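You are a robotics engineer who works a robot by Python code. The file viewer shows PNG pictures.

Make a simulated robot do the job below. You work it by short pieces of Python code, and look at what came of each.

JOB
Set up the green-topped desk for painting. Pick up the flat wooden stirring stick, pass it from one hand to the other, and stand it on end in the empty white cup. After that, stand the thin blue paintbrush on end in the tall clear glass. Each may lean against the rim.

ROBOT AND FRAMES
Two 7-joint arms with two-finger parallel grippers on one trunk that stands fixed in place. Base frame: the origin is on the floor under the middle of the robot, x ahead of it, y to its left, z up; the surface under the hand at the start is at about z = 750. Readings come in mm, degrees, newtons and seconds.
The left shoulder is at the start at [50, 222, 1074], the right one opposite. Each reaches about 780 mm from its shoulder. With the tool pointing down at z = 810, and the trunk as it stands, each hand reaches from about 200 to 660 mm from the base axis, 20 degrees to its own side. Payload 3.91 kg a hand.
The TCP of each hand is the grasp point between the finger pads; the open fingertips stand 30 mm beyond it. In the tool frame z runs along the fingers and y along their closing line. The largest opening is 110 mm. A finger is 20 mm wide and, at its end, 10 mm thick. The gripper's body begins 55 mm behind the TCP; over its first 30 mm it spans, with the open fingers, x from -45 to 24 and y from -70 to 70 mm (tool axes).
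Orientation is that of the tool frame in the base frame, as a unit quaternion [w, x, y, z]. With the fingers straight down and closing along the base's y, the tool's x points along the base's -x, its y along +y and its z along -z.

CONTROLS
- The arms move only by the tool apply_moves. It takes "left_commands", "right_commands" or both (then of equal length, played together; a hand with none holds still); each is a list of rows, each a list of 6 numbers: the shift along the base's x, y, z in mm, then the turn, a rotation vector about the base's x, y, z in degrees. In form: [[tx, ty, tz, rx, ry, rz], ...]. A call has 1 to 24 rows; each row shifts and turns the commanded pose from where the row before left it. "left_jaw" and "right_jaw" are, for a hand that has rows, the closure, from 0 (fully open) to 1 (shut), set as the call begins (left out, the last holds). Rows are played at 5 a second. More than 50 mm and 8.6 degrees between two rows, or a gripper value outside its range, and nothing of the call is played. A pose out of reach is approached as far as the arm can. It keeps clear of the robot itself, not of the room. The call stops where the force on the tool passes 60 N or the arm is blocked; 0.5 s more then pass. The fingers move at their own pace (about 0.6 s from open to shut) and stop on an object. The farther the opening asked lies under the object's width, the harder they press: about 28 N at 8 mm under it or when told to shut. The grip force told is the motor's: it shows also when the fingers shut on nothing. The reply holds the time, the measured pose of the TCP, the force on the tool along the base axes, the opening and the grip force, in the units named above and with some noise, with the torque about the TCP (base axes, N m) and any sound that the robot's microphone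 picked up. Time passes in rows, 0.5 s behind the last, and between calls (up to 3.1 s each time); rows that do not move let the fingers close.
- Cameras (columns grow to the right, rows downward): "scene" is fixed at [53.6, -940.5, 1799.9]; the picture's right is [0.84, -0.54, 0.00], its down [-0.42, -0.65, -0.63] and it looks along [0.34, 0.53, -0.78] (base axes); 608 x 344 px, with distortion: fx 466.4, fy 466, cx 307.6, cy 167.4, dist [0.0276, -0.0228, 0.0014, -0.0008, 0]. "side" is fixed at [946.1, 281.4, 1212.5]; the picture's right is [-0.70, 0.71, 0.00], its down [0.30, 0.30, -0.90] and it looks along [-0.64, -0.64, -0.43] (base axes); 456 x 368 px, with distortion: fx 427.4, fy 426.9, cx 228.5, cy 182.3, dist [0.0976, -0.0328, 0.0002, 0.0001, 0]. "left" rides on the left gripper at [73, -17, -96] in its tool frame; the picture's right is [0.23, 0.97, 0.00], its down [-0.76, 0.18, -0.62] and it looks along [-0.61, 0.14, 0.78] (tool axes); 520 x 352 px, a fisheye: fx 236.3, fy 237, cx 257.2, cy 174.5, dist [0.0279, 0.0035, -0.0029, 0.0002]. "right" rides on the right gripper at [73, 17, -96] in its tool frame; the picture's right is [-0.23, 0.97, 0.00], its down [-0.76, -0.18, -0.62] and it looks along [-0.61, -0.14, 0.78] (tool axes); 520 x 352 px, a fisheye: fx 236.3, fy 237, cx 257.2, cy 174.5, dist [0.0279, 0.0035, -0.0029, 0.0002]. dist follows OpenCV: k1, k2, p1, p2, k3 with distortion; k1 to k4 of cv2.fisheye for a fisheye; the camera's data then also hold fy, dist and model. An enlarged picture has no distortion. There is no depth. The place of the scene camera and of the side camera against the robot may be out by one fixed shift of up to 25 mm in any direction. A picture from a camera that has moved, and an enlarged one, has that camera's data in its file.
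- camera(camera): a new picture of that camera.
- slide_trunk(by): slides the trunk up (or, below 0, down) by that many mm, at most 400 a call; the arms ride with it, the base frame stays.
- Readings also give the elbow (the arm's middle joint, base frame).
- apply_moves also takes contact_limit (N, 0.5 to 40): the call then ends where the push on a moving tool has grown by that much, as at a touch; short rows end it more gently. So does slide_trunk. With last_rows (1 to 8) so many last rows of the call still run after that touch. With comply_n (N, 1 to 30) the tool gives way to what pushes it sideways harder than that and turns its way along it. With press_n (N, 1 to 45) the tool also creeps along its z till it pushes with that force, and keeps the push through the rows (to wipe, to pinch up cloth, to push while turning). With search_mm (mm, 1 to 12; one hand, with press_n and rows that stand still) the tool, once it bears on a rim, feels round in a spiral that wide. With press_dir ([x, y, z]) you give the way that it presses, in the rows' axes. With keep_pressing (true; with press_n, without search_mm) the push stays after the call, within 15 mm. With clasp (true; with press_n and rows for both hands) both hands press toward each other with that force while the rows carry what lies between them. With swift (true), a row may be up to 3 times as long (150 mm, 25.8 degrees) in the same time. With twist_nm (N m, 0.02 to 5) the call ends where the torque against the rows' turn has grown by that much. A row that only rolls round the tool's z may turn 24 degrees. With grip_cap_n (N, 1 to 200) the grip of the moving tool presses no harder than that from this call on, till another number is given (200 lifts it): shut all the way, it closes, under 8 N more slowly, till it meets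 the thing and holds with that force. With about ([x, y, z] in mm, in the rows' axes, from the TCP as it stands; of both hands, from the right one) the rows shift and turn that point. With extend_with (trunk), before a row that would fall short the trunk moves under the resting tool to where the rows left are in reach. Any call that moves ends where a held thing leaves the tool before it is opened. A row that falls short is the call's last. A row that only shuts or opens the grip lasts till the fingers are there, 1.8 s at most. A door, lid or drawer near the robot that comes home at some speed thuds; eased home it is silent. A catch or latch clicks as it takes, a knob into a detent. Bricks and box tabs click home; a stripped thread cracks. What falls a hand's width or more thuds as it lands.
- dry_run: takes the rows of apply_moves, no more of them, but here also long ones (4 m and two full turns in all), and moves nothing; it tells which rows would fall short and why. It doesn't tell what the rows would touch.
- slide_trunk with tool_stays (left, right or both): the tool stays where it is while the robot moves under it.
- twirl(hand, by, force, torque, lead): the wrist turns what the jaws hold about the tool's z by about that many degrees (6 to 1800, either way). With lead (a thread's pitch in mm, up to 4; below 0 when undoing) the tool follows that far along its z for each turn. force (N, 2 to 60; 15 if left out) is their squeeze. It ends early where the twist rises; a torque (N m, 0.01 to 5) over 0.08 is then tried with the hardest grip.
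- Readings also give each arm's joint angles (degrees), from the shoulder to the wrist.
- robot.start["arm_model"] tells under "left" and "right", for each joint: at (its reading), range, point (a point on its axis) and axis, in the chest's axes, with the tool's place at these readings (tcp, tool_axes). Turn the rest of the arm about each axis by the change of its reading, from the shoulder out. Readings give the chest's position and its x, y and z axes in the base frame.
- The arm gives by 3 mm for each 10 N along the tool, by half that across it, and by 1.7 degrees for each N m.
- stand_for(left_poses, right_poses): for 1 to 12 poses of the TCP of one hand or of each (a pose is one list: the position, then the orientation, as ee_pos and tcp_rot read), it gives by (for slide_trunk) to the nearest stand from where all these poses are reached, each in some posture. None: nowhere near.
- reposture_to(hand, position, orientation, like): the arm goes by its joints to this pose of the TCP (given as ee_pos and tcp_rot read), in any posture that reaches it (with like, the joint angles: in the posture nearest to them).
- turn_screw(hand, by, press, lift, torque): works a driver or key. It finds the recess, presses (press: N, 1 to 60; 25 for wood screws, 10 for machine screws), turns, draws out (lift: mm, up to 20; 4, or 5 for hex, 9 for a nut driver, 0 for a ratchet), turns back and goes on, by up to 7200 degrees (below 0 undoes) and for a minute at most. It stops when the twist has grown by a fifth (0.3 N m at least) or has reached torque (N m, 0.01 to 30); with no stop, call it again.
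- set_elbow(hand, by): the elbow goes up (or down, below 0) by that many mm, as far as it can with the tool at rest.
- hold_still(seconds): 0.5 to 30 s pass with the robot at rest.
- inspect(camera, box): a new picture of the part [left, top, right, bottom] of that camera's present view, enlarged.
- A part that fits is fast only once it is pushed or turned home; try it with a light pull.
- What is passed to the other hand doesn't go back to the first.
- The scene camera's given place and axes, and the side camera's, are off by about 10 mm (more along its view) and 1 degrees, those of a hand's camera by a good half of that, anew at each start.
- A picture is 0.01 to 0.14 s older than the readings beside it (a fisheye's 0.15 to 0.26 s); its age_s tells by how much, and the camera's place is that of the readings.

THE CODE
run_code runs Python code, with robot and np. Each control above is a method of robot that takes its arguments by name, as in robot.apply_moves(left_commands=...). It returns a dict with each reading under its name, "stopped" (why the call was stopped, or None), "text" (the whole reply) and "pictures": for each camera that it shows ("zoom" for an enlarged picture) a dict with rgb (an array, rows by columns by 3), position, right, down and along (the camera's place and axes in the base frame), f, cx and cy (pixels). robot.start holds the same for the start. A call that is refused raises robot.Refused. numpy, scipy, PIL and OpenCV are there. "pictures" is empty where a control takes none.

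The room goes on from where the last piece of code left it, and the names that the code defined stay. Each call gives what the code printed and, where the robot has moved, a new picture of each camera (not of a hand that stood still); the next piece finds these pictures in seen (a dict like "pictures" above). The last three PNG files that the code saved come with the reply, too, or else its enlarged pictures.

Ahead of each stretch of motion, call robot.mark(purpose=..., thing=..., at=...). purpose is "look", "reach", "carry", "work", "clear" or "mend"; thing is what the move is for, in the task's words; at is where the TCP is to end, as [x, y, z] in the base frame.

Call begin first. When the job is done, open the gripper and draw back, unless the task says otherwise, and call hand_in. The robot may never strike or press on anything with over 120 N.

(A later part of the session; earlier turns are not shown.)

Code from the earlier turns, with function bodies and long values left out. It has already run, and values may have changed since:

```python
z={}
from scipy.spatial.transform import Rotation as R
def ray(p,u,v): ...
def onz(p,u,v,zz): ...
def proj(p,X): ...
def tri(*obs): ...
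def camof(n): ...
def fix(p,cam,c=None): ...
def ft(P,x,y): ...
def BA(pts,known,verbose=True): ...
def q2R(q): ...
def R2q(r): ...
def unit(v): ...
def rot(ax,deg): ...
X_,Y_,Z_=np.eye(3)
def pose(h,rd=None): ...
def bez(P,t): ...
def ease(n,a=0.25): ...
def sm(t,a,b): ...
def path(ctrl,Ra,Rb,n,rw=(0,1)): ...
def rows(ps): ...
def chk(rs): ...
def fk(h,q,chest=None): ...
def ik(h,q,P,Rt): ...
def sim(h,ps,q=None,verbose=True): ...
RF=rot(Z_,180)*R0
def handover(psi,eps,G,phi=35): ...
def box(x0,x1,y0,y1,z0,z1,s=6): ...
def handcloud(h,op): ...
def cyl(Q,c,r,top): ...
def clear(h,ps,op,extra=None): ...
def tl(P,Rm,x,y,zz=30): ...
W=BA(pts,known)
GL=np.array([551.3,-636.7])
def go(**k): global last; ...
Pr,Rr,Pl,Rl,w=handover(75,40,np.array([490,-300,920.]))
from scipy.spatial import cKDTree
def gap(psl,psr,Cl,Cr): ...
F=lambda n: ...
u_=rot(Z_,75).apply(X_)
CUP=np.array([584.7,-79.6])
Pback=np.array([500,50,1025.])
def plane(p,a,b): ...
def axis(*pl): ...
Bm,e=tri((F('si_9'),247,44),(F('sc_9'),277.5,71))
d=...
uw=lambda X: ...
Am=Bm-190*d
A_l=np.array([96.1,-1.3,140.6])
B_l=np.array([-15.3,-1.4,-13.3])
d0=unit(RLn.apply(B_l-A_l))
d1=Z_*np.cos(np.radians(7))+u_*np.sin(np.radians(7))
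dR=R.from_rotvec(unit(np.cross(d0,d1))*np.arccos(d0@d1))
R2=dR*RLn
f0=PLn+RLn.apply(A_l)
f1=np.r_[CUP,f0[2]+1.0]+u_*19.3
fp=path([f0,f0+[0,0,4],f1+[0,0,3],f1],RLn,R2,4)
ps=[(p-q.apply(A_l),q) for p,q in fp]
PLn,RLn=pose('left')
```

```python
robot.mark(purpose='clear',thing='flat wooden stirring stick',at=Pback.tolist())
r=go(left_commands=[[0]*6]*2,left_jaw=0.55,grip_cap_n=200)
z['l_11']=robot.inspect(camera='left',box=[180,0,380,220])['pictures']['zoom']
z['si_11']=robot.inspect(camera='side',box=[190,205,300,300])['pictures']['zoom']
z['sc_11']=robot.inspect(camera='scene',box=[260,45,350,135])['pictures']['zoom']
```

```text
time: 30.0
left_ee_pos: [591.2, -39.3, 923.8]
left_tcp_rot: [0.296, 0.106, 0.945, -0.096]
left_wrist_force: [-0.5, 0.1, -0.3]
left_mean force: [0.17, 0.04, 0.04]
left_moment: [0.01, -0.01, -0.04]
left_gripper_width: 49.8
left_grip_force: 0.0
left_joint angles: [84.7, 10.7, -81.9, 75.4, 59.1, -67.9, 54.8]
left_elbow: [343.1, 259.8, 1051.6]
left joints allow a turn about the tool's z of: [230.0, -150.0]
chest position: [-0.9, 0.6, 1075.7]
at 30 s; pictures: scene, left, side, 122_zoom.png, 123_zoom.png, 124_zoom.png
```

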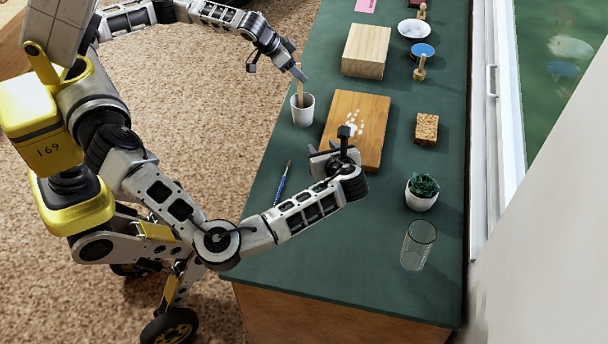

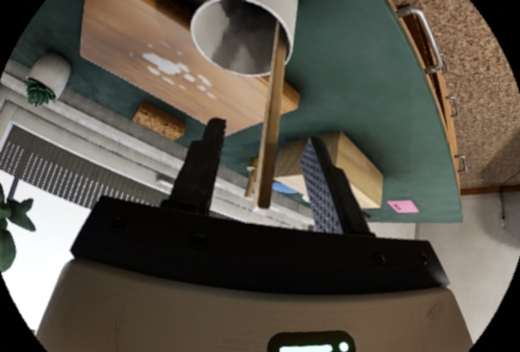

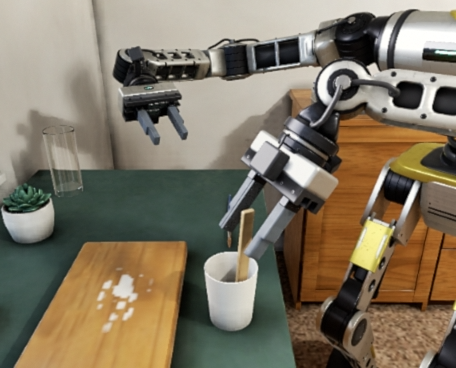

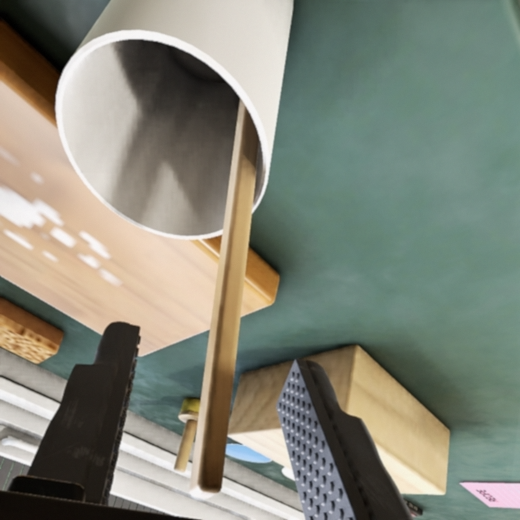

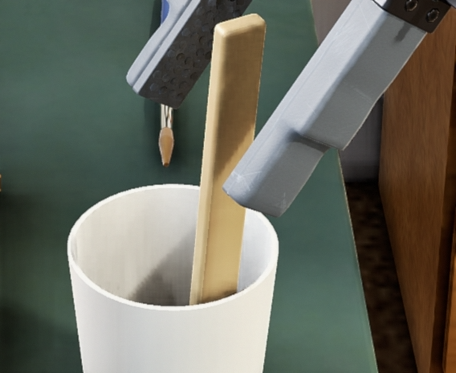

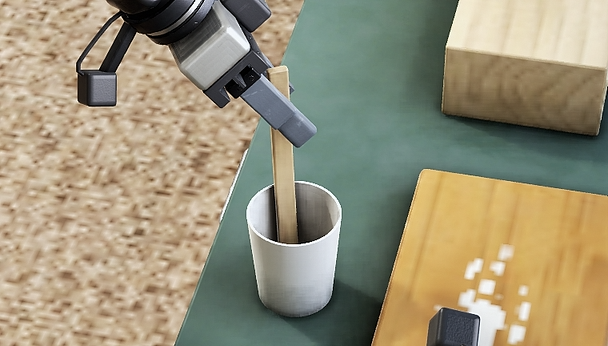

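```python
z['si_g']=robot.inspect(camera='side',box=[30,118,100,202])['pictures']['zoom']
print('inner bottom',tri((F('si_stick'),169,254.5),(F('sc_stick'),343,212.5)))
CUP=CUP+u_[:2]*2
BE=np.array([306.5,-355.9,752.]);BT=np.array([466.9,-198.2,756.5]);bd=unit(BT-BE);byaw=np.degrees(np.arctan2(bd[1],bd[0]));print(byaw,np.linalg.norm(BT-BE))
TB=17
Rb=rot(Z_,byaw)*rot(Y_,TB)*RF
tipb=BE+bd*164;tipb[2]=751+10*np.sin(np.radians(TB));Pb=tipb-Rb.apply(Z_)*30
Pbpre=Pb+[0,0,35]
pr=pose('right');pl=pose('left');N=14
psr=path([pr[0],pr[0]+[-15,50,-20],Pbpre+[0,0,60],Pbpre],pr[1],Rb,N)
psl=path([pl[0],pl[0]-pl[1].apply(Z_)*90,Pback],pl[1],pl[1],8);psl+=[psl[-1]]*(N-8)
Q=np.concatenate([q.apply(handcloud('right',35))+p for p,q in psr+[(Pb,Rb)]]);print('right to cup/stick',cyl(Q,CUP,40,950),clear('right',psr,35))
print(gap(psl,psr,handcloud('left',50)[::3],handcloud('right',35)[::5]))
S=np.linspace(pl[0]+pl[1].apply(A_l),pl[0]+pl[1].apply(B_l),40)
print('left to stick',[round(float(cKDTree(q.apply(handcloud('left',50))+p).query(S)[0].min())) for p,q in psl])
rl,rr=rows(psl),rows(psr);print(chk(rl),chk(rr),robot.dry_run(left_commands=rl,right_commands=rr)['text'])
E_b=Rb.inv().apply(BE-Pb)
for yaw in(-20,-10,0):
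    Rgl=rot(Z_,yaw)*rot(Y_,TB-77.5)*RF;Pgl=np.r_[GL,764]-Rgl.apply(E_b)
    ps=[pr,(Pbpre,Rb),(Pb,Rb),(Pb+[0,0,50],Rb),(Pgl+[0,0,150],Rgl),(Pgl,Rgl)]
    print(yaw,robot.dry_run(right_commands=rows(ps))['text'],clear('right',ps[-1:],40));sim('right',ps)
```

```text
inner bottom (array([ 551. , -637. ,  762.1]), array([1.1, 1.1]))
44.513691009776224 224.9837771929345
right to cup/stick 40.24088396113862 {'glass': np.float64(128.7), 'cup': np.float64(66.4), 'plant': np.float64(159.0), 'zmin': np.float64(786.0)}
[271, 269, 267, 267, 255, 240, 232, 225, 211, 196, 181, 171, 160, 150, 143]
left to stick [24, 23, 22, 25, 43, 65, 87, 106, 114, 114, 114, 114, 114, 114, 114]
(14, np.float64(25.4), np.float64(0.0)) (14, np.float64(18.3), np.float64(7.5)) every row is in reach
-20 every row is in reach {'glass': np.float64(15.9), 'cup': np.float64(462.1), 'plant': np.float64(98.2), 'zmin': np.float64(915.8)}
    [ 429.7 -234.8  817.6] [  69.4   41.8  -75.7   94.3 -103.3  108.3    6.2] 0.0 elbow [ 270.7 -405.4  997.7] wrist [ 469.2 -195.7  999.3]
    [ 429.7 -234.8  782.6] [  66.3   41.   -77.5   92.1 -106.3  104.2    5.2] 0.0 elbow [ 268.3 -402.1  984.3] wrist [ 469.2 -195.7  964.3]
    [ 429.7 -234.8  832.6] [  70.7   42.   -74.9   95.  -102.1  110.     6.6] 0.0 elbow [ 271.9 -406.3 1003.4] wrist [ 469.2 -195.7 1014.3]
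    [ 558.3 -639.3 1089.3] [  79.    73.3  -50.5   64.5 -113.5   54.3    7.3] 0.0 elbow [ 150.1 -502.2 1069. ] wrist [ 403.  -582.6 1182.9]
    [ 558.3 -639.3  939.3] [  58.3   77.4  -57.8   68.2 -112.7   29.4   18.6] 0.0 elbow [ 124.1 -508.3 1042. ] wrist [ 403.  -582.6 1032.9]
-10 every row is in reach {'glass': np.float64(15.9), 'cup': np.float64(470.7), 'plant': np.float64(97.3), 'zmin': np.float64(915.8)}
    [ 429.7 -234.8  817.6] [  69.4   41.8  -75.7   94.3 -103.3  108.3    6.2] 0.0 elbow [ 270.7 -405.4  997.7] wrist [ 469.2 -195.7  999.3]
    [ 429.7 -234.8  782.6] [  66.3   41.   -77.5   92.1 -106.3  104.2    5.2] 0.0 elbow [ 268.3 -402.1  984.3] wrist [ 469.2 -195.7  964.3]
    [ 429.7 -234.8  832.6] [  70.7   42.   -74.9   95.  -102.1  110.     6.6] 0.0 elbow [ 271.9 -406.3 1003.4] wrist [ 469.2 -195.7 1014.3]
    [ 558.7 -638.  1089.3] [  79.2   72.5  -48.1   58.3 -100.2   54.9  -11.1] 0.0 elbow [ 153.4 -501.  1069.5] wrist [ 395.9 -609.2 1182.9]
    [ 558.7 -638.   939.3] [ 55.5  76.6 -52.7  62.4 -86.5  29.8 -13.6] 0.1 elbow [ 125.7 -507.4 1037.8] wrist [ 395.8 -609.2 1032.9]
0 every row is in reach {'glass': np.float64(15.9), 'cup': np.float64(480.3), 'plant': np.float64(98.0), 'zmin': np.float64(915.8)}
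    [ 429.7 -234.8  817.6] [  69.4   41.8  -75.7   94.3 -103.3  108.3    6.2] 0.0 elbow [ 270.7 -405.4  997.7] wrist [ 469.2 -195.7  999.3]
    [ 429.7 -234.8  782.6] [  66.3   41.   -77.5   92.1 -106.3  104.2    5.2] 0.0 elbow [ 268.3 -402.1  984.3] wrist [ 469.2 -195.7  964.3]
    [ 429.7 -234.8  832.6] [  70.7   42.   -74.9   95.  -102.1  110.     6.6] 0.0 elbow [ 271.9 -406.3 1003.4] wrist [ 469.2 -195.7 1014.3]
    [ 558.8 -636.7 1089.3] [ 81.6  69.6 -45.5  48.8 -90.   60.3 -29.6] 0.0 elbow [ 167.1 -495.5 1072.3] wrist [ 393.5 -636.6 1182.9]
    [ 558.8 -636.7  939.3] [ 53.4  73.  -44.4  53.5 -70.   39.  -40. ] 0.1 elbow [ 138.  -502.2 1027.4] wrist [ 393.4 -636.6 1032.9]
at 30 s; pictures: scene, side, 126_zoom.png
```

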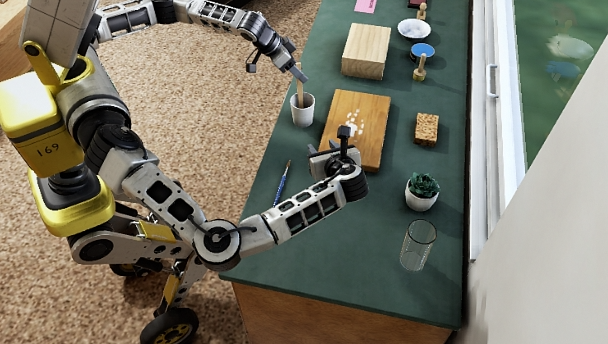

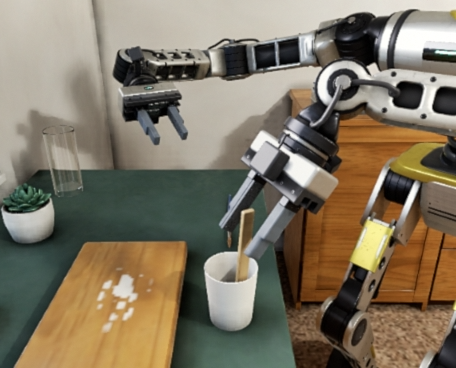

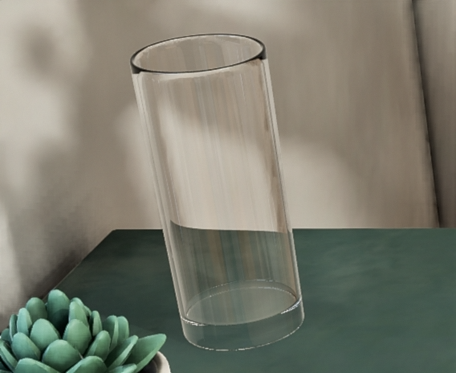

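```python
r=go(left_commands=rows(path([pl[0],pl[0]-pl[1].apply(Z_)*90,Pback],pl[1],pl[1],7)))
robot.mark(purpose='reach',thing='thin blue paintbrush',at=Pb.tolist())
r=go(right_commands=rr,right_jaw=0.68)
z['r_12']=robot.inspect(camera='right',box=[170,60,340,220])['pictures']['zoom']
z['si_12']=robot.inspect(camera='side',box=[170,170,300,300])['pictures']['zoom']
z['sc_12']=robot.inspect(camera='scene',box=[240,130,340,235])['pictures']['zoom']
P,Rm=pose('right')
for n in('r_12','si_12'): print(n,'brush',proj(F(n),[W['brush_ferr'],W['brush_f2'],W['brush_tip']]).round(1).tolist(),'fingers',proj(F(n),[tl(P,Rm,10,-17.6),tl(P,Rm,10,17.6)]).round(1).tolist())
```

```text
time: 31.9
left_ee_pos: [499.8, 51.4, 1024.6]
left_tcp_rot: [0.297, 0.107, 0.944, -0.096]
left_wrist_force: [0.7, 0.9, 0.2]
left_moment: [0.0, 0.04, -0.02]
left_gripper_width: 49.8
left_grip_force: 0.1
left_joint angles: [92.8, 31.5, -73.6, 106.3, 69.5, -82.9, 61.1]
left_elbow: [312.0, 359.8, 1095.3]
left joints allow a turn about the tool's z of: [230.0, -130.0]
chest position: [-0.9, 0.6, 1076.1]
time: 35.2
right_ee_pos: [428.6, -232.4, 817.2]
right_tcp_rot: [0.055, 0.915, 0.374, -0.14]
right_wrist_force: [0.6, -0.2, -0.1]
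right_moment: [-0.02, -0.01, 0.0]
right_gripper_width: 34.9
right_grip_force: 0.1
right_joint angles: [75.1, 42.3, -83.7, 94.4, -98.9, 104.1, 7.6]
right_elbow: [277.6, -406.8, 1015.0]
right joints allow a turn about the tool's z of: [160.0, -180.0]
chest position: [-0.2, 0.2, 1076.2]
r_12 brush [[275.8, 185.1], [246.6, 75.6], [206.3, -73.7]] fingers [[189.2, 253.2], [343.9, 219.6]]
si_12 brush [[212.0, 170.9], [211.5, 195.0], [211.4, 221.2]] fingers [[242.1, 142.4], [188.8, 142.7]]
at 35 s; pictures: scene, right, left, side, 134_zoom.png, 135_zoom.png, 136_zoom.png
```

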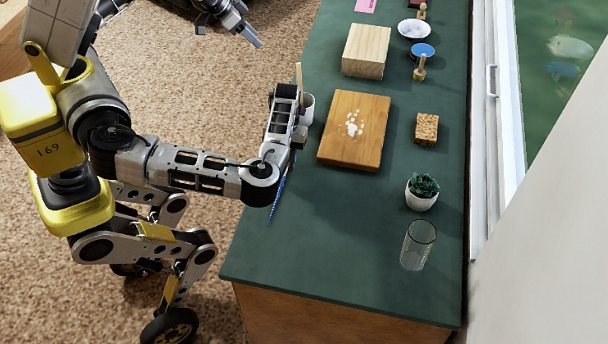

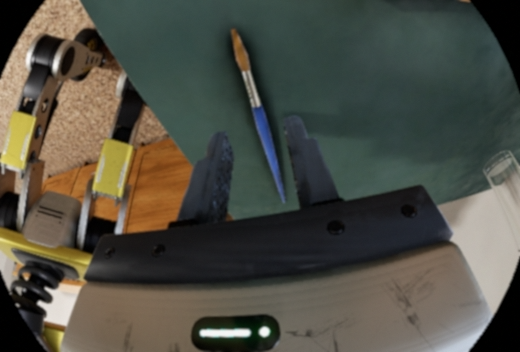

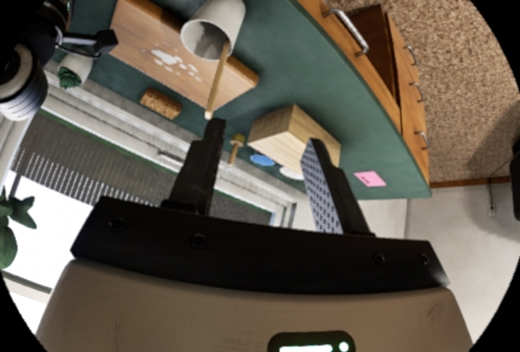

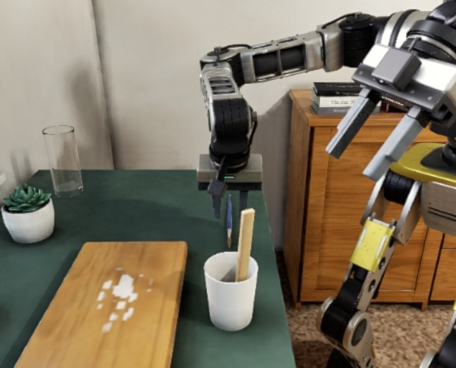

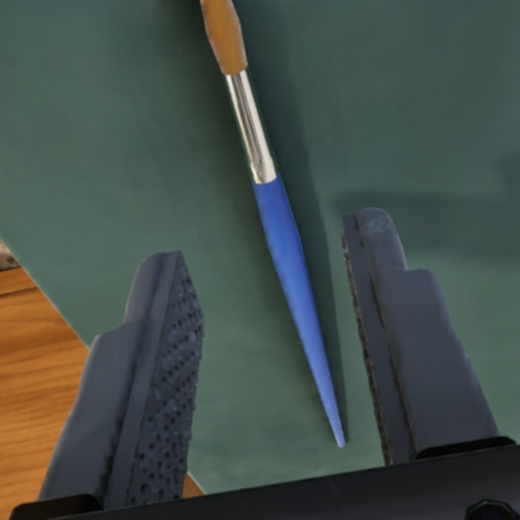

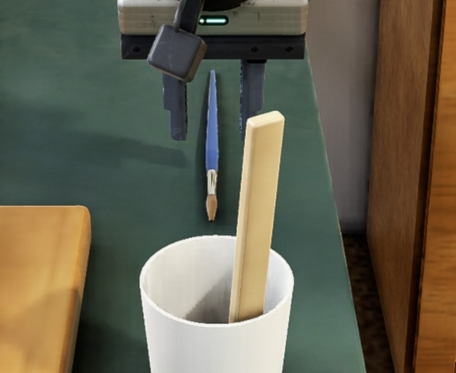

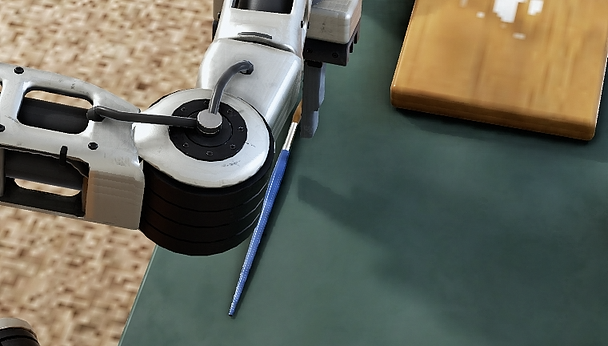

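```python
P,Rm=pose('right')
Pb=np.array([428.8,-234.0,782.3])
r=go(right_commands=rows(path([P,Pb],Rb,Rb,5)),contact_limit=4)
if r['stopped'] is None:
    go(right_commands=[[0]*6],right_jaw=1.0)
z['r_13']=robot.inspect(camera='right',box=[170,30,350,220])['pictures']['zoom']
z['si_13']=robot.inspect(camera='side',box=[190,180,270,260])['pictures']['zoom']
```

```text
time: 37.0
right_ee_pos: [429.9, -236.2, 781.6]
right_tcp_rot: [0.055, 0.915, 0.374, -0.14]
right_wrist_force: [-0.6, -0.1, -0.6]
right_moment: [-0.01, -0.07, 0.02]
right_gripper_width: 34.9
right_grip_force: 0.0
right_joint angles: [71.7, 41.7, -85.3, 92.1, -101.9, 100.1, 6.4]
right_elbow: [274.0, -405.3, 1003.8]
right joints allow a turn about the tool's z of: [170.0, -180.0]
chest position: [-0.2, 0.2, 1076.2]
time: 37.5
right_ee_pos: [429.3, -235.9, 783.5]
right_tcp_rot: [0.055, 0.915, 0.374, -0.14]
right_wrist_force: [0.0, 0.1, 0.5]
right_mean force: [0.09, -0.19, -0.09]
right_moment: [0.0, 0.02, 0.02]
right_gripper_width: 6.7
right_grip_force: 27.6
right_joint angles: [71.7, 41.7, -85.3, 92.1, -101.8, 100.1, 6.4]
right_elbow: [274.0, -405.3, 1003.8]
right joints allow a turn about the tool's z of: [170.0, -180.0]
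chest position: [-0.2, 0.2, 1076.2]
at 38 s; pictures: scene, right, side, 140_zoom.png, 141_zoom.png
```

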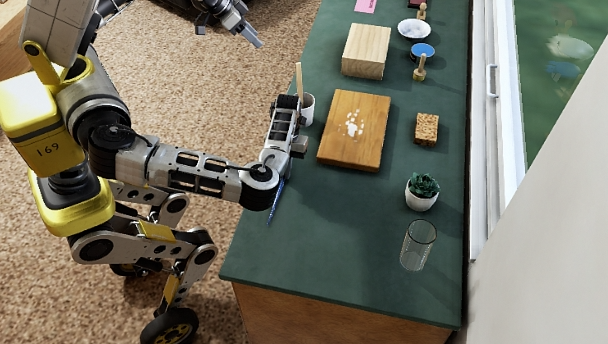

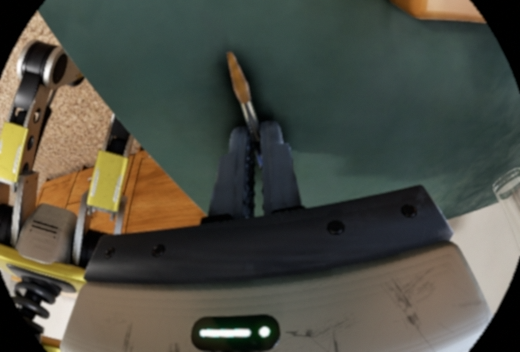

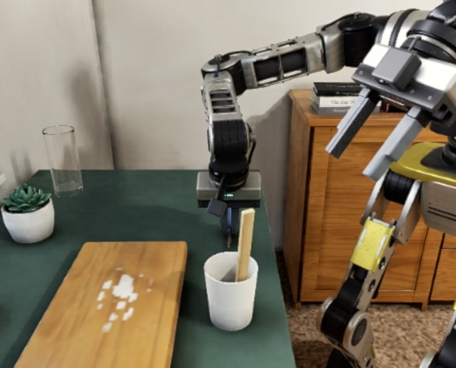

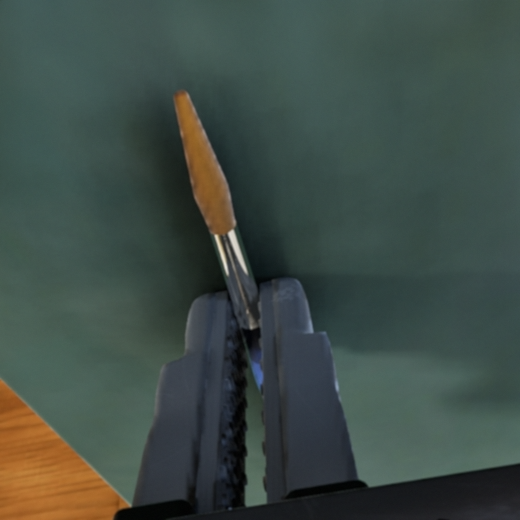

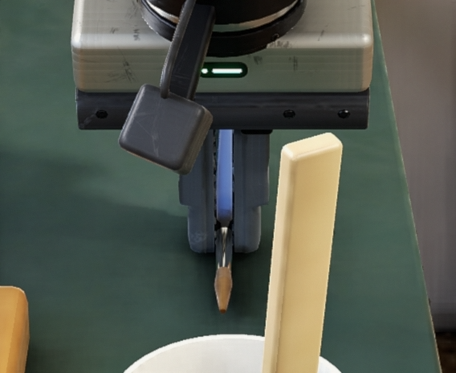

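```python
P,Rm=pose('right');P=np.array([429.5,-236.0,782.6])
E_b=Rm.inv().apply(BE-P);T_b=Rm.inv().apply(BT-P);print(E_b,T_b);E_b[1]=T_b[1]=0
YG=-8;fw=rot(Z_,YG).apply(X_)
Rgl=rot(Z_,YG)*rot(Y_,TB-77.5)*RF
print('brush dir',unit(Rgl.apply(T_b-E_b)).round(3).tolist())
Phv=np.r_[GL,920]-fw*2-Rgl.apply(E_b)
ps=path([P,P+[-10,-5,150],Phv+[-45,150,20],Phv],Rb,Rgl,20,rw=(0.05,0.97))
br=np.linspace(E_b,T_b,40)
c1,c2=clear('right',ps,8),clear('right',ps,8,br);print(c1,c2)
print([(p+q.apply(E_b)).round().tolist() for p,q in ps])
Q=np.concatenate([q.apply(handcloud('right',8))+p for p,q in ps]);g=cyl(Q,CUP,40,950);print('to cup/stick',g)
rs=rows(ps);t=robot.dry_run(right_commands=rs+[[0,0,-40,0,0,0]]*4)['text'];print(chk(rs),t)
if t.startswith('every') and c2['glass']>12 and c2['zmin']>751 and g>25:
    robot.mark(purpose='carry',thing='thin blue paintbrush',at=(Phv+[0,0,-157]).tolist())
    r=go(right_commands=rs)
    z['r_14']=robot.inspect(camera='right',box=[170,30,350,220])['pictures']['zoom']
    z['si_14']=robot.inspect(camera='side',box=[0,0,140,160])['pictures']['zoom']
    z['sc_14']=robot.inspect(camera='scene',box=[380,150,490,280])['pictures']['zoom']
```

```text
[-154.9   -0.4   80.3] [58.5 -0.7  9.1]
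brush dir [0.19, -0.027, 0.981]
{'glass': np.float64(164.7), 'cup': np.float64(55.7), 'plant': np.float64(201.6), 'zmin': np.float64(751.0)} {'glass': np.float64(20.0), 'cup': np.float64(131.8), 'plant': np.float64(135.8), 'zmin': np.float64(751.1)}
[[307.0, -356.0, 751.0], [307.0, -357.0, 758.0], [306.0, -358.0, 770.0], [306.0, -360.0, 784.0], [306.0, -364.0, 800.0], [308.0, -371.0, 817.0], [314.0, -381.0, 831.0], [322.0, -393.0, 844.0], [334.0, -407.0, 855.0], [350.0, -423.0, 865.0], [369.0, -440.0, 874.0], [390.0, -460.0, 883.0], [414.0, -481.0, 892.0], [439.0, -503.0, 900.0], [464.0, -527.0, 908.0], [489.0, -552.0, 914.0], [512.0, -578.0, 919.0], [530.0, -600.0, 921.0], [542.0, -617.0, 922.0], [547.0, -629.0, 921.0], [549.0, -636.0, 920.0]]
to cup/stick 41.222846967129186
(20, np.float64(38.6), np.float64(7.5)) every row is in reach
time: 39.3
right_ee_pos: [445.4, -302.2, 930.7]
right_tcp_rot: [0.053, 0.959, 0.277, 0.034]
right_wrist_force: [0.5, 0.8, 0.3]
right_moment: [-0.02, 0.02, 0.03]
right_gripper_width: 0.1
right_grip_force: 22.2
right_joint angles: [82.5, 60.4, -72.5, 105.5, -98.0, 100.9, 10.9]
right_elbow: [212.1, -471.7, 1058.6]
right joints allow a turn about the tool's z of: [160.0, -180.0]
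chest position: [-0.2, 0.2, 1076.1]
stopped in row 8 (right hand): the held thing left the tool; the commanded pose is now the measured one
at 39 s; pictures: scene, right, side, 145_zoom.png, 146_zoom.png, 147_zoom.png
```

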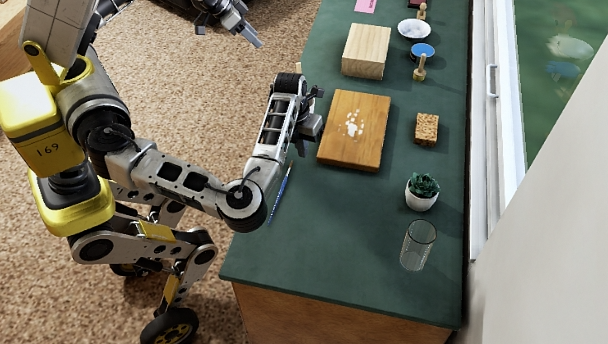

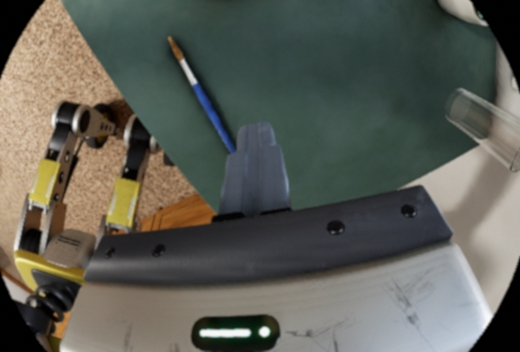

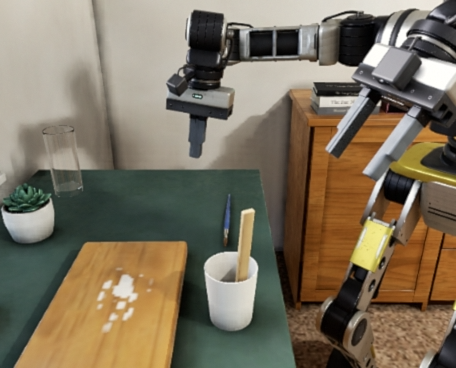

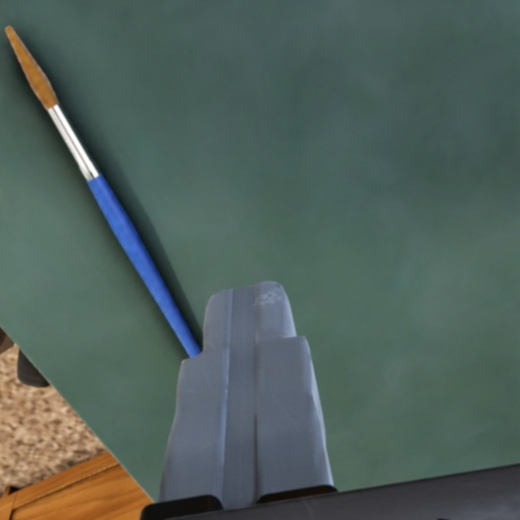

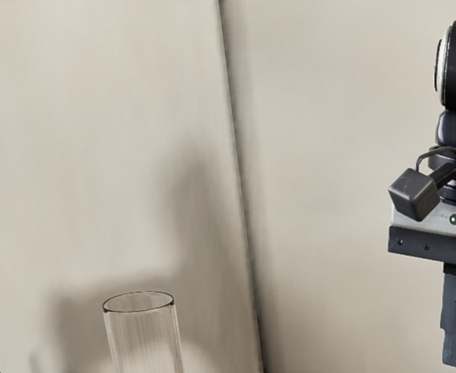

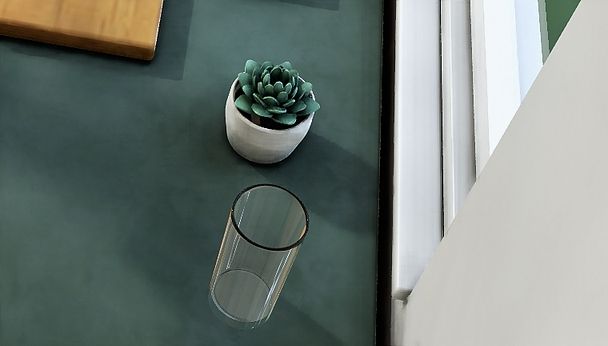

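```python
r=robot.hold_still(seconds=0.5);last=r
z['r_15']=robot.inspect(camera='right',box=[140,20,280,170])['pictures']['zoom']
z['si_15']=robot.inspect(camera='side',box=[190,180,270,260])['pictures']['zoom']
z['sc_15']=robot.inspect(camera='scene',box=[245,150,325,235])['pictures']['zoom']
print(r['time'],r['right_ee_pos'],[l for l in r['text'].split('\n') if 'sound' in l or 'thud' in l])
# handle profile from the earlier close picture
p=F('r_12');im=z['r_12']['rgb'].astype(int)
for v in range(190,440,15):
    row=im[v,240:360];m=np.where((row[:,2]-row[:,1]>18))[0]
    if len(m)<3: continue
    m=m[m<m[0]+45];a=onz(p,240+m[0]-.5,v,755);b=onz(p,240+m[-1]+.5,v,755)
    print(v,round(float(((a+b)/2-BE)@bd),1),round(abs(float(np.cross(b-a,bd)[2])),1))
```

```text
39.8 [445.5, -302.3, 930.9] []
190 161.2 7.9
205 155.9 8.4
220 150.3 8.9
235 144.4 9.4
250 138.2 9.4
265 131.6 9.3
280 124.7 9.0
295 117.3 9.0
310 109.5 8.3
325 101.2 7.9
340 92.3 7.8
355 82.9 7.4
370 72.8 6.9
385 61.8 6.8
400 50.2 6.3
415 37.5 5.3
430 23.8 4.2
at 40 s; pictures: scene, side, 150_zoom.png, 151_zoom.png, 152_zoom.png
```

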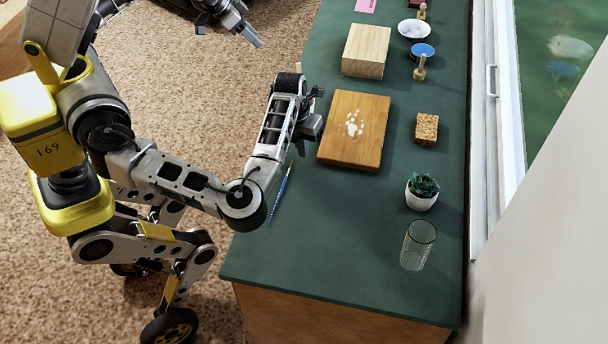

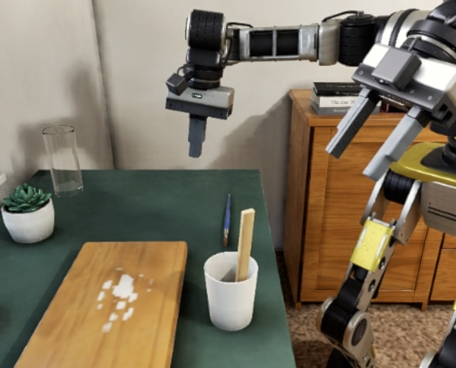

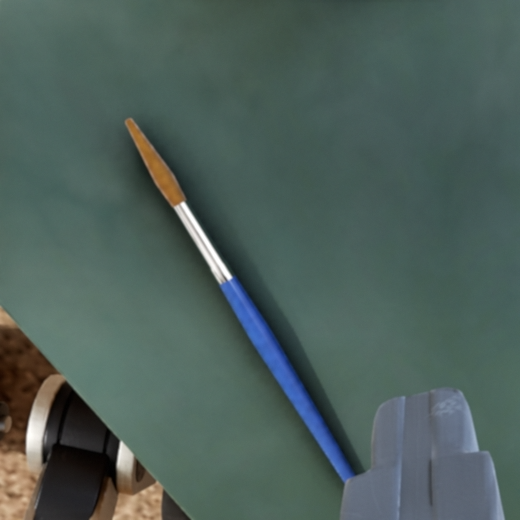

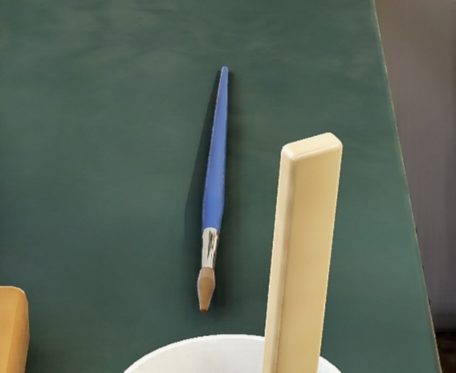

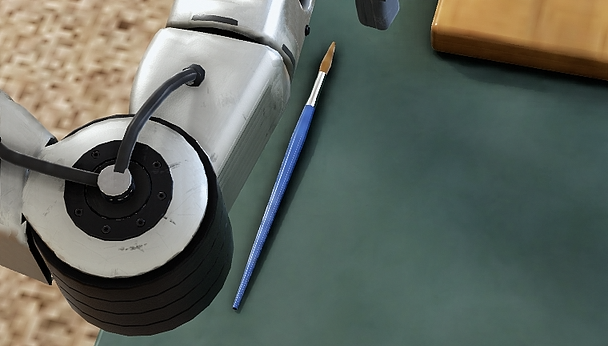

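```python
e_=tri((F('si_15'),224.5,68),(F('sc_15'),235.5,308));f_=tri((F('si_15'),210.5,230),(F('sc_15'),310,106),(F('r_15'),226,281));t_=tri((F('si_15'),204,309),(F('sc_15'),333,42),(F('r_15'),129,120))
print(e_,f_,t_)
print('0.5 s before',onz(F('r_14'),9,28,757),'now',onz(F('r_15'),129,120,757))
BE=e_[0].copy();BT=t_[0].copy();BE[2]=752;BT[2]=756.5;bd=unit(BT-BE);byaw=np.degrees(np.arctan2(bd[1],bd[0]));print(byaw)
Rb=rot(Z_,byaw)*RF;Pb=BE+bd*153;Pb[2]=780.3
E_b=Rb.inv().apply(BE-Pb);T_b=Rb.inv().apply(BT-Pb);pr=pose('right')
for yaw in(-8,0,8,15):
    fw=rot(Z_,yaw).apply(X_)
    Rgl=rot(Z_,yaw)*rot(Y_,-77.5)*RF;Pgl=np.r_[GL,763]-fw*2-Rgl.apply(E_b)
    ps=[pr,(Pb,Rb),(Pb+[0,0,50],Rb),(Pgl+[0,0,155],Rgl),(Pgl+[0,0,75],Rgl),(Pgl,Rgl)]
    print(yaw,robot.dry_run(right_commands=rows(ps))['text'],clear('right',ps[-1:],30));sim('right',ps)
```

```text
(array([ 306.9, -356.4,  752. ]), array([0.2, 0.2])) (array([ 428.3, -243.6,  758.4]), array([0.7, 1.2, 1.6])) (array([ 471.7, -203.5,  758.4]), array([0.7, 0.5, 0.9]))
0.5 s before [ 480.3 -208.4  757. ] now [ 471.4 -202.3  757. ]
42.85319460540051
-8 every row is in reach {'glass': np.float64(2.5), 'cup': np.float64(465.0), 'plant': np.float64(92.6), 'zmin': np.float64(886.4)}
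    [ 419.1 -252.4  780.3] [  66.7   55.9  -80.7  105.8 -105.2   83.8    6.8] 0.0 elbow [ 219.2 -457.5 1006.8] wrist [ 419.  -252.3  970.3]
    [ 419.1 -252.4  830.3] [  71.7   57.1  -77.9  108.5 -100.4   89.9    7.5] 0.0 elbow [ 220.  -461.4 1024.3] wrist [ 419.  -252.3 1020.3]
    [ 554.7 -637.2 1073.5] [ 73.7  83.4 -63.1  68.7 -76.5  23.  -19.4] 0.0 elbow [ 102.3 -515.5 1070.2] wrist [ 371.1 -611.3 1114.6]
    [ 554.7 -637.2  993.5] [ 58.6  83.2 -62.   68.6 -51.   11.1 -42.2] 0.1 elbow [  99.6 -515.4 1056.8] wrist [ 371.1 -611.2 1034.7]
    [ 554.7 -637.2  918.5] [ 30.6  75.8 -36.5  63.9 -26.2   9.6 -74.5] 0.1 elbow [ 106.7 -507.6 1011.7] wrist [ 371.1 -611.3  959.7]
0 every row is in reach {'glass': np.float64(2.5), 'cup': np.float64(473.5), 'plant': np.float64(92.5), 'zmin': np.float64(886.4)}
    [ 419.1 -252.4  780.3] [  66.7   55.9  -80.7  105.8 -105.2   83.8    6.8] 0.0 elbow [ 219.2 -457.5 1006.8] wrist [ 419.  -252.3  970.3]
    [ 419.1 -252.4  830.3] [  71.7   57.1  -77.9  108.5 -100.4   89.9    7.5] 0.0 elbow [ 220.  -461.4 1024.3] wrist [ 419.  -252.3 1020.3]
    [ 554.8 -636.7 1073.5] [ 73.   81.2 -60.3  61.  -54.5  31.1 -44.6] 0.0 elbow [ 112.4 -513.5 1067.4] wrist [ 369.3 -636.6 1114.6]
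    [ 554.8 -636.7  993.5] [ 56.3  80.9 -57.   60.9 -30.1  23.3 -67. ] 0.1 elbow [ 108.7 -513.2 1050. ] wrist [ 369.3 -636.7 1034.7]
    [ 554.8 -636.7  918.5] [ 40.5  75.3 -47.3  55.8 -12.   23.  -88.8] 0.0 elbow [ 118.2 -506.2 1016.9] wrist [ 369.3 -636.7  959.6]
8 every row is in reach {'glass': np.float64(2.5), 'cup': np.float64(483.0), 'plant': np.float64(93.4), 'zmin': np.float64(886.4)}
    [ 419.1 -252.4  780.3] [  66.7   55.9  -80.7  105.8 -105.2   83.8    6.8] 0.0 elbow [ 219.2 -457.5 1006.8] wrist [ 419.  -252.3  970.3]
    [ 419.1 -252.4  830.3] [  71.7   57.1  -77.9  108.5 -100.4   89.9    7.5] 0.0 elbow [ 220.  -461.4 1024.3] wrist [ 419.  -252.3 1020.3]
    [ 554.7 -636.2 1073.5] [ 74.2  77.2 -57.3  50.8 -45.6  43.4 -58.7] 0.0 elbow [ 131.7 -508.5 1064.2] wrist [ 371.1 -662.  1114.6]
    [ 554.7 -636.2  993.5] [ 58.1  76.8 -54.3  50.7 -27.7  37.8 -74.9] 0.0 elbow [ 126.9 -508.1 1042. ] wrist [ 371.1 -662.  1034.7]
    [ 554.7 -636.2  918.5] [ 46.8  71.5 -49.4  44.5 -16.   38.3 -89.9] 0.0 elbow [ 138.1 -499.3 1011. ] wrist [ 371.1 -662.   959.6]
15 every row is in reach {'glass': np.float64(2.5), 'cup': np.float64(489.0), 'plant': np.float64(94.9), 'zmin': np.float64(886.4)}
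    [ 419.1 -252.4  780.3] [  66.7   55.9  -80.7  105.8 -105.2   83.8    6.8] 0.0 elbow [ 219.2 -457.5 1006.8] wrist [ 419.  -252.3  970.3]
    [ 419.1 -252.4  830.3] [  71.7   57.1  -77.9  108.5 -100.4   89.9    7.5] 0.0 elbow [ 220.  -461.4 1024.3] wrist [ 419.  -252.3 1020.3]
    [ 554.7 -635.8 1073.5] [ 78.   71.7 -54.9  38.3 -44.7  56.6 -67.1] 0.0 elbow [ 158.9 -499.4 1064.8] wrist [ 375.5 -683.7 1114.6]
    [ 554.7 -635.8  993.5] [ 62.4  71.1 -51.2  38.1 -31.6  52.4 -79.1] 0.0 elbow [ 154.  -498.5 1035.9] wrist [ 375.5 -683.8 1034.6]
    [ 554.7 -635.8  918.5] [ 54.2  64.9 -47.7  29.1 -24.5  54.4 -91.1] 0.0 elbow [ 170.8 -485.3 1005.5] wrist [ 375.5 -683.8  959.6]
at 40 s; pictures: scene, side
```

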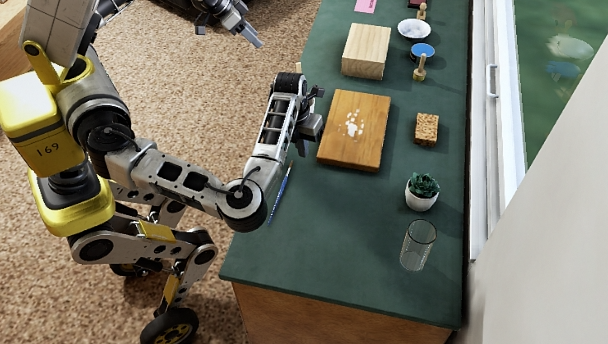

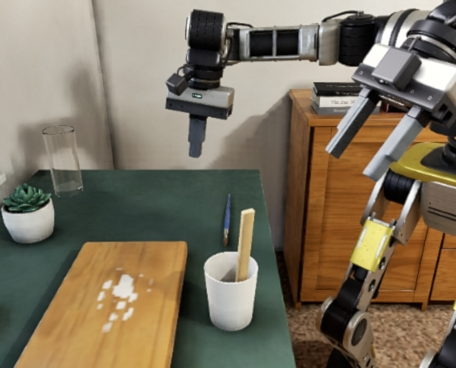

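```python
Pb=BE+bd*152;Pb[2]=780.3
Pbpre=Pb+[0,0,14]
robot.mark(purpose='mend',thing='thin blue paintbrush',at=Pb.tolist())
rs=rows(path([pr[0],Pbpre+[0,0,60],Pbpre],pr[1],Rb,8));print(chk(rs))
r=go(right_commands=rs,right_jaw=0.70)
P,Rm=pose('right');print(Pbpre,P)
z['r_16']=robot.inspect(camera='right',box=[170,30,350,220])['pictures']['zoom']
z['si_16']=robot.inspect(camera='side',box=[190,180,270,260])['pictures']['zoom']
for n in('r_16','si_16'): print(n,'brush',proj(F(n),[f_[0],t_[0]]).round(1).tolist(),'fingers',proj(F(n),[tl(P,Rm,10,-16.5),tl(P,Rm,10,16.5)]).round(1).tolist())
```

```text
(8, np.float64(25.1), np.float64(1.9))
time: 41.8
right_ee_pos: [419.7, -254.6, 792.8]
right_tcp_rot: [-0.002, 0.931, 0.365, 0.003]
right_wrist_force: [-0.4, 0.0, 0.2]
right_moment: [-0.04, 0.01, 0.0]
right_gripper_width: 32.8
right_grip_force: 0.0
right_joint angles: [67.0, 56.7, -78.9, 106.8, -104.3, 85.4, 6.5]
right_elbow: [215.5, -460.2, 1010.9]
right joints allow a turn about the tool's z of: [170.0, -180.0]
chest position: [-0.2, 0.1, 1076.2]
[ 418.3 -253.1  794.3] [ 419.7 -254.6  792.8]
r_16 brush [[243.0, 269.4], [170.7, -9.8]] fingers [[192.2, 301.5], [318.8, 274.3]]
si_16 brush [[211.8, 230.8], [205.7, 309.2]] fingers [[246.4, 217.4], [167.4, 216.5]]
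at 42 s; pictures: scene, right, side, 160_zoom.png, 161_zoom.png
```

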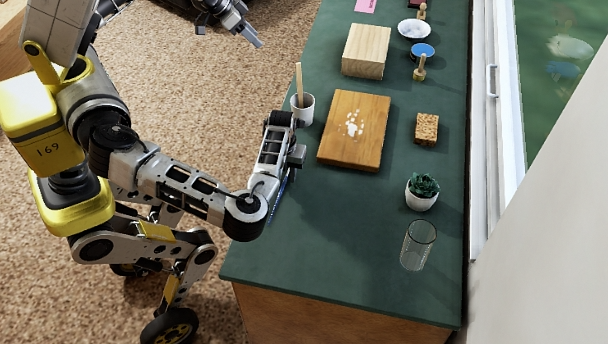

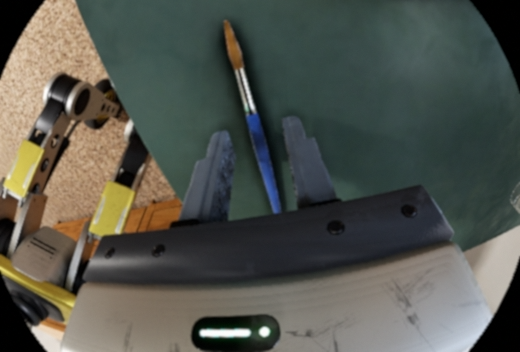

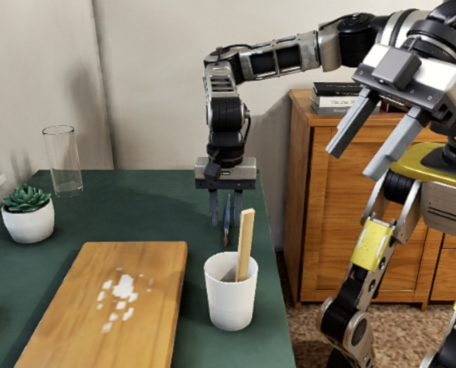

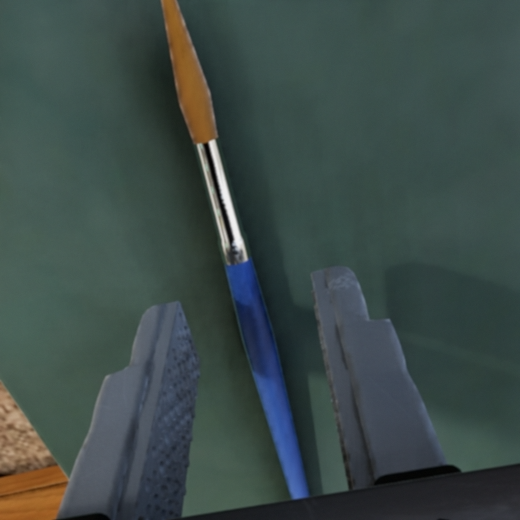

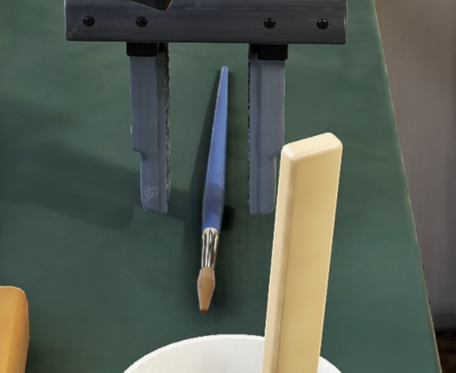

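```python
rs=[[-0.5,0.5,-4.5,0,0,0]]*2+[[0,0,-1.5,0,0,0]]+[[0,0,-1,0,0,0]]*7
r=go(right_commands=rs,contact_limit=2.5)
fzv=r['right_wrist_force'][2]
up=0.3 if r['stopped'] else 0
r=go(right_commands=[[0,0,up+max(0,fzv-1)*0.3,0,0,0],[0]*6],right_jaw=1.0)
z['r_17']=robot.inspect(camera='right',box=[170,30,350,220])['pictures']['zoom']
z['si_17']=robot.inspect(camera='side',box=[190,180,270,260])['pictures']['zoom']
```

```text
time: 43.9
right_ee_pos: [417.7, -253.4, 780.0]
right_tcp_rot: [-0.002, 0.931, 0.364, 0.003]
right_wrist_force: [-0.8, -0.6, -0.9]
right_moment: [0.02, 0.01, 0.02]
right_gripper_width: 32.8
right_grip_force: 0.1
right_joint angles: [65.6, 56.4, -79.5, 106.3, -105.7, 83.9, 6.7]
right_elbow: [213.7, -463.3, 1003.6]
right joints allow a turn about the tool's z of: [170.0, -180.0]
chest position: [-0.2, 0.2, 1076.1]
stopped in row 8 (right hand): the force on the tool changed by as much as was asked; the commanded pose now lies on the row's line, as far along as the tool got
time: 44.6
right_ee_pos: [417.7, -253.5, 779.9]
right_tcp_rot: [-0.002, 0.931, 0.364, 0.003]
right_wrist_force: [-0.2, -0.6, -0.1]
right_moment: [0.03, 0.02, -0.01]
right_gripper_width: 7.5
right_grip_force: 28.1
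right_joint angles: [65.6, 56.4, -79.5, 106.3, -105.7, 83.9, 6.7]
right_elbow: [213.7, -463.3, 1003.6]
right joints allow a turn about the tool's z of: [170.0, -180.0]
chest position: [-0.2, 0.2, 1076.2]
at 45 s; pictures: scene, right, side, 165_zoom.png, 166_zoom.png
```

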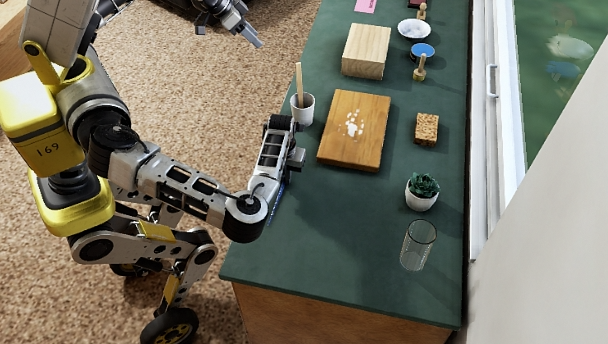

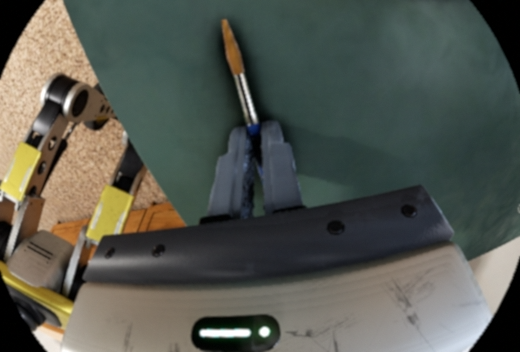

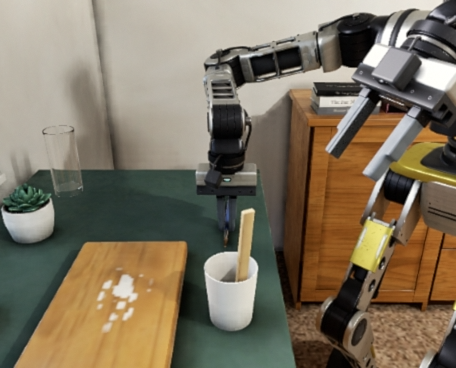

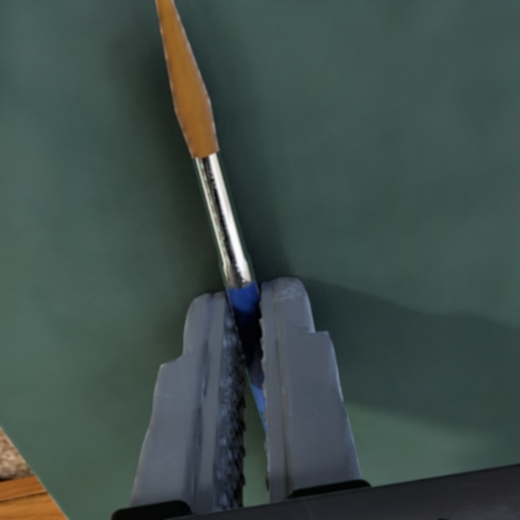

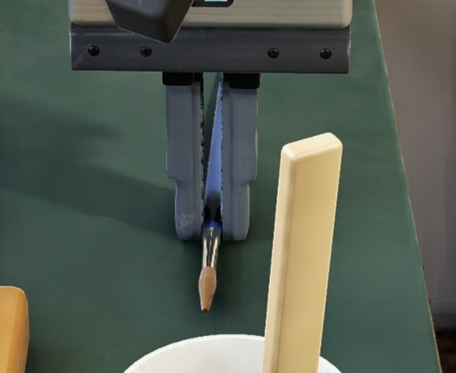

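```python
P,Rm=pose('right')
E_b=Rm.inv().apply(BE-P);T_b=Rm.inv().apply(BT-P);print(E_b,T_b);E_b[1]=T_b[1]=0
YG=3;fw=rot(Z_,YG).apply(X_)
Rgl=rot(Z_,YG)*rot(Y_,-77.5)*RF;Pgl=np.r_[GL,765]-fw*2-Rgl.apply(E_b)
robot.mark(purpose='carry',thing='thin blue paintbrush',at=Pgl.tolist())
r=go(right_commands=[[0,0,5,0,0,0],[0,0,11,0,0,0],[0,-1,12,0,0,0],[0,-1,7,0,0,0]])
z['r_18']=robot.inspect(camera='right',box=[170,30,350,220])['pictures']['zoom']
z['si_18']=robot.inspect(camera='side',box=[185,165,275,255])['pictures']['zoom']
z['sc_18']=robot.inspect(camera='scene',box=[245,150,325,235])['pictures']['zoom']
P,Rm=pose('right')
for n in('si_18','sc_18'): print(n,proj(F(n),[P+Rm.apply(E_b),P+Rm.apply(T_b)]).round(1).tolist())
```

```text
[-151.4    0.5   26.8] [73.4 -0.  23.9]
time: 45.9
right_ee_pos: [417.5, -254.5, 814.3]
right_tcp_rot: [-0.002, 0.931, 0.364, 0.003]
right_wrist_force: [0.2, 0.5, 0.2]
right_moment: [0.03, -0.01, -0.03]
right_gripper_width: 7.6
right_grip_force: 28.3
right_joint angles: [68.8, 57.5, -77.2, 108.3, -102.4, 88.2, 6.9]
right_elbow: [215.0, -462.0, 1016.6]
right joints allow a turn about the tool's z of: [170.0, -180.0]
chest position: [-0.2, 0.2, 1076.2]
si_18 [[224.5, 65.7], [206.4, 272.0]]
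sc_18 [[231.2, 279.8], [332.3, 12.4]]
at 46 s; pictures: scene, right, side, 169_zoom.png, 170_zoom.png, 171_zoom.png
```

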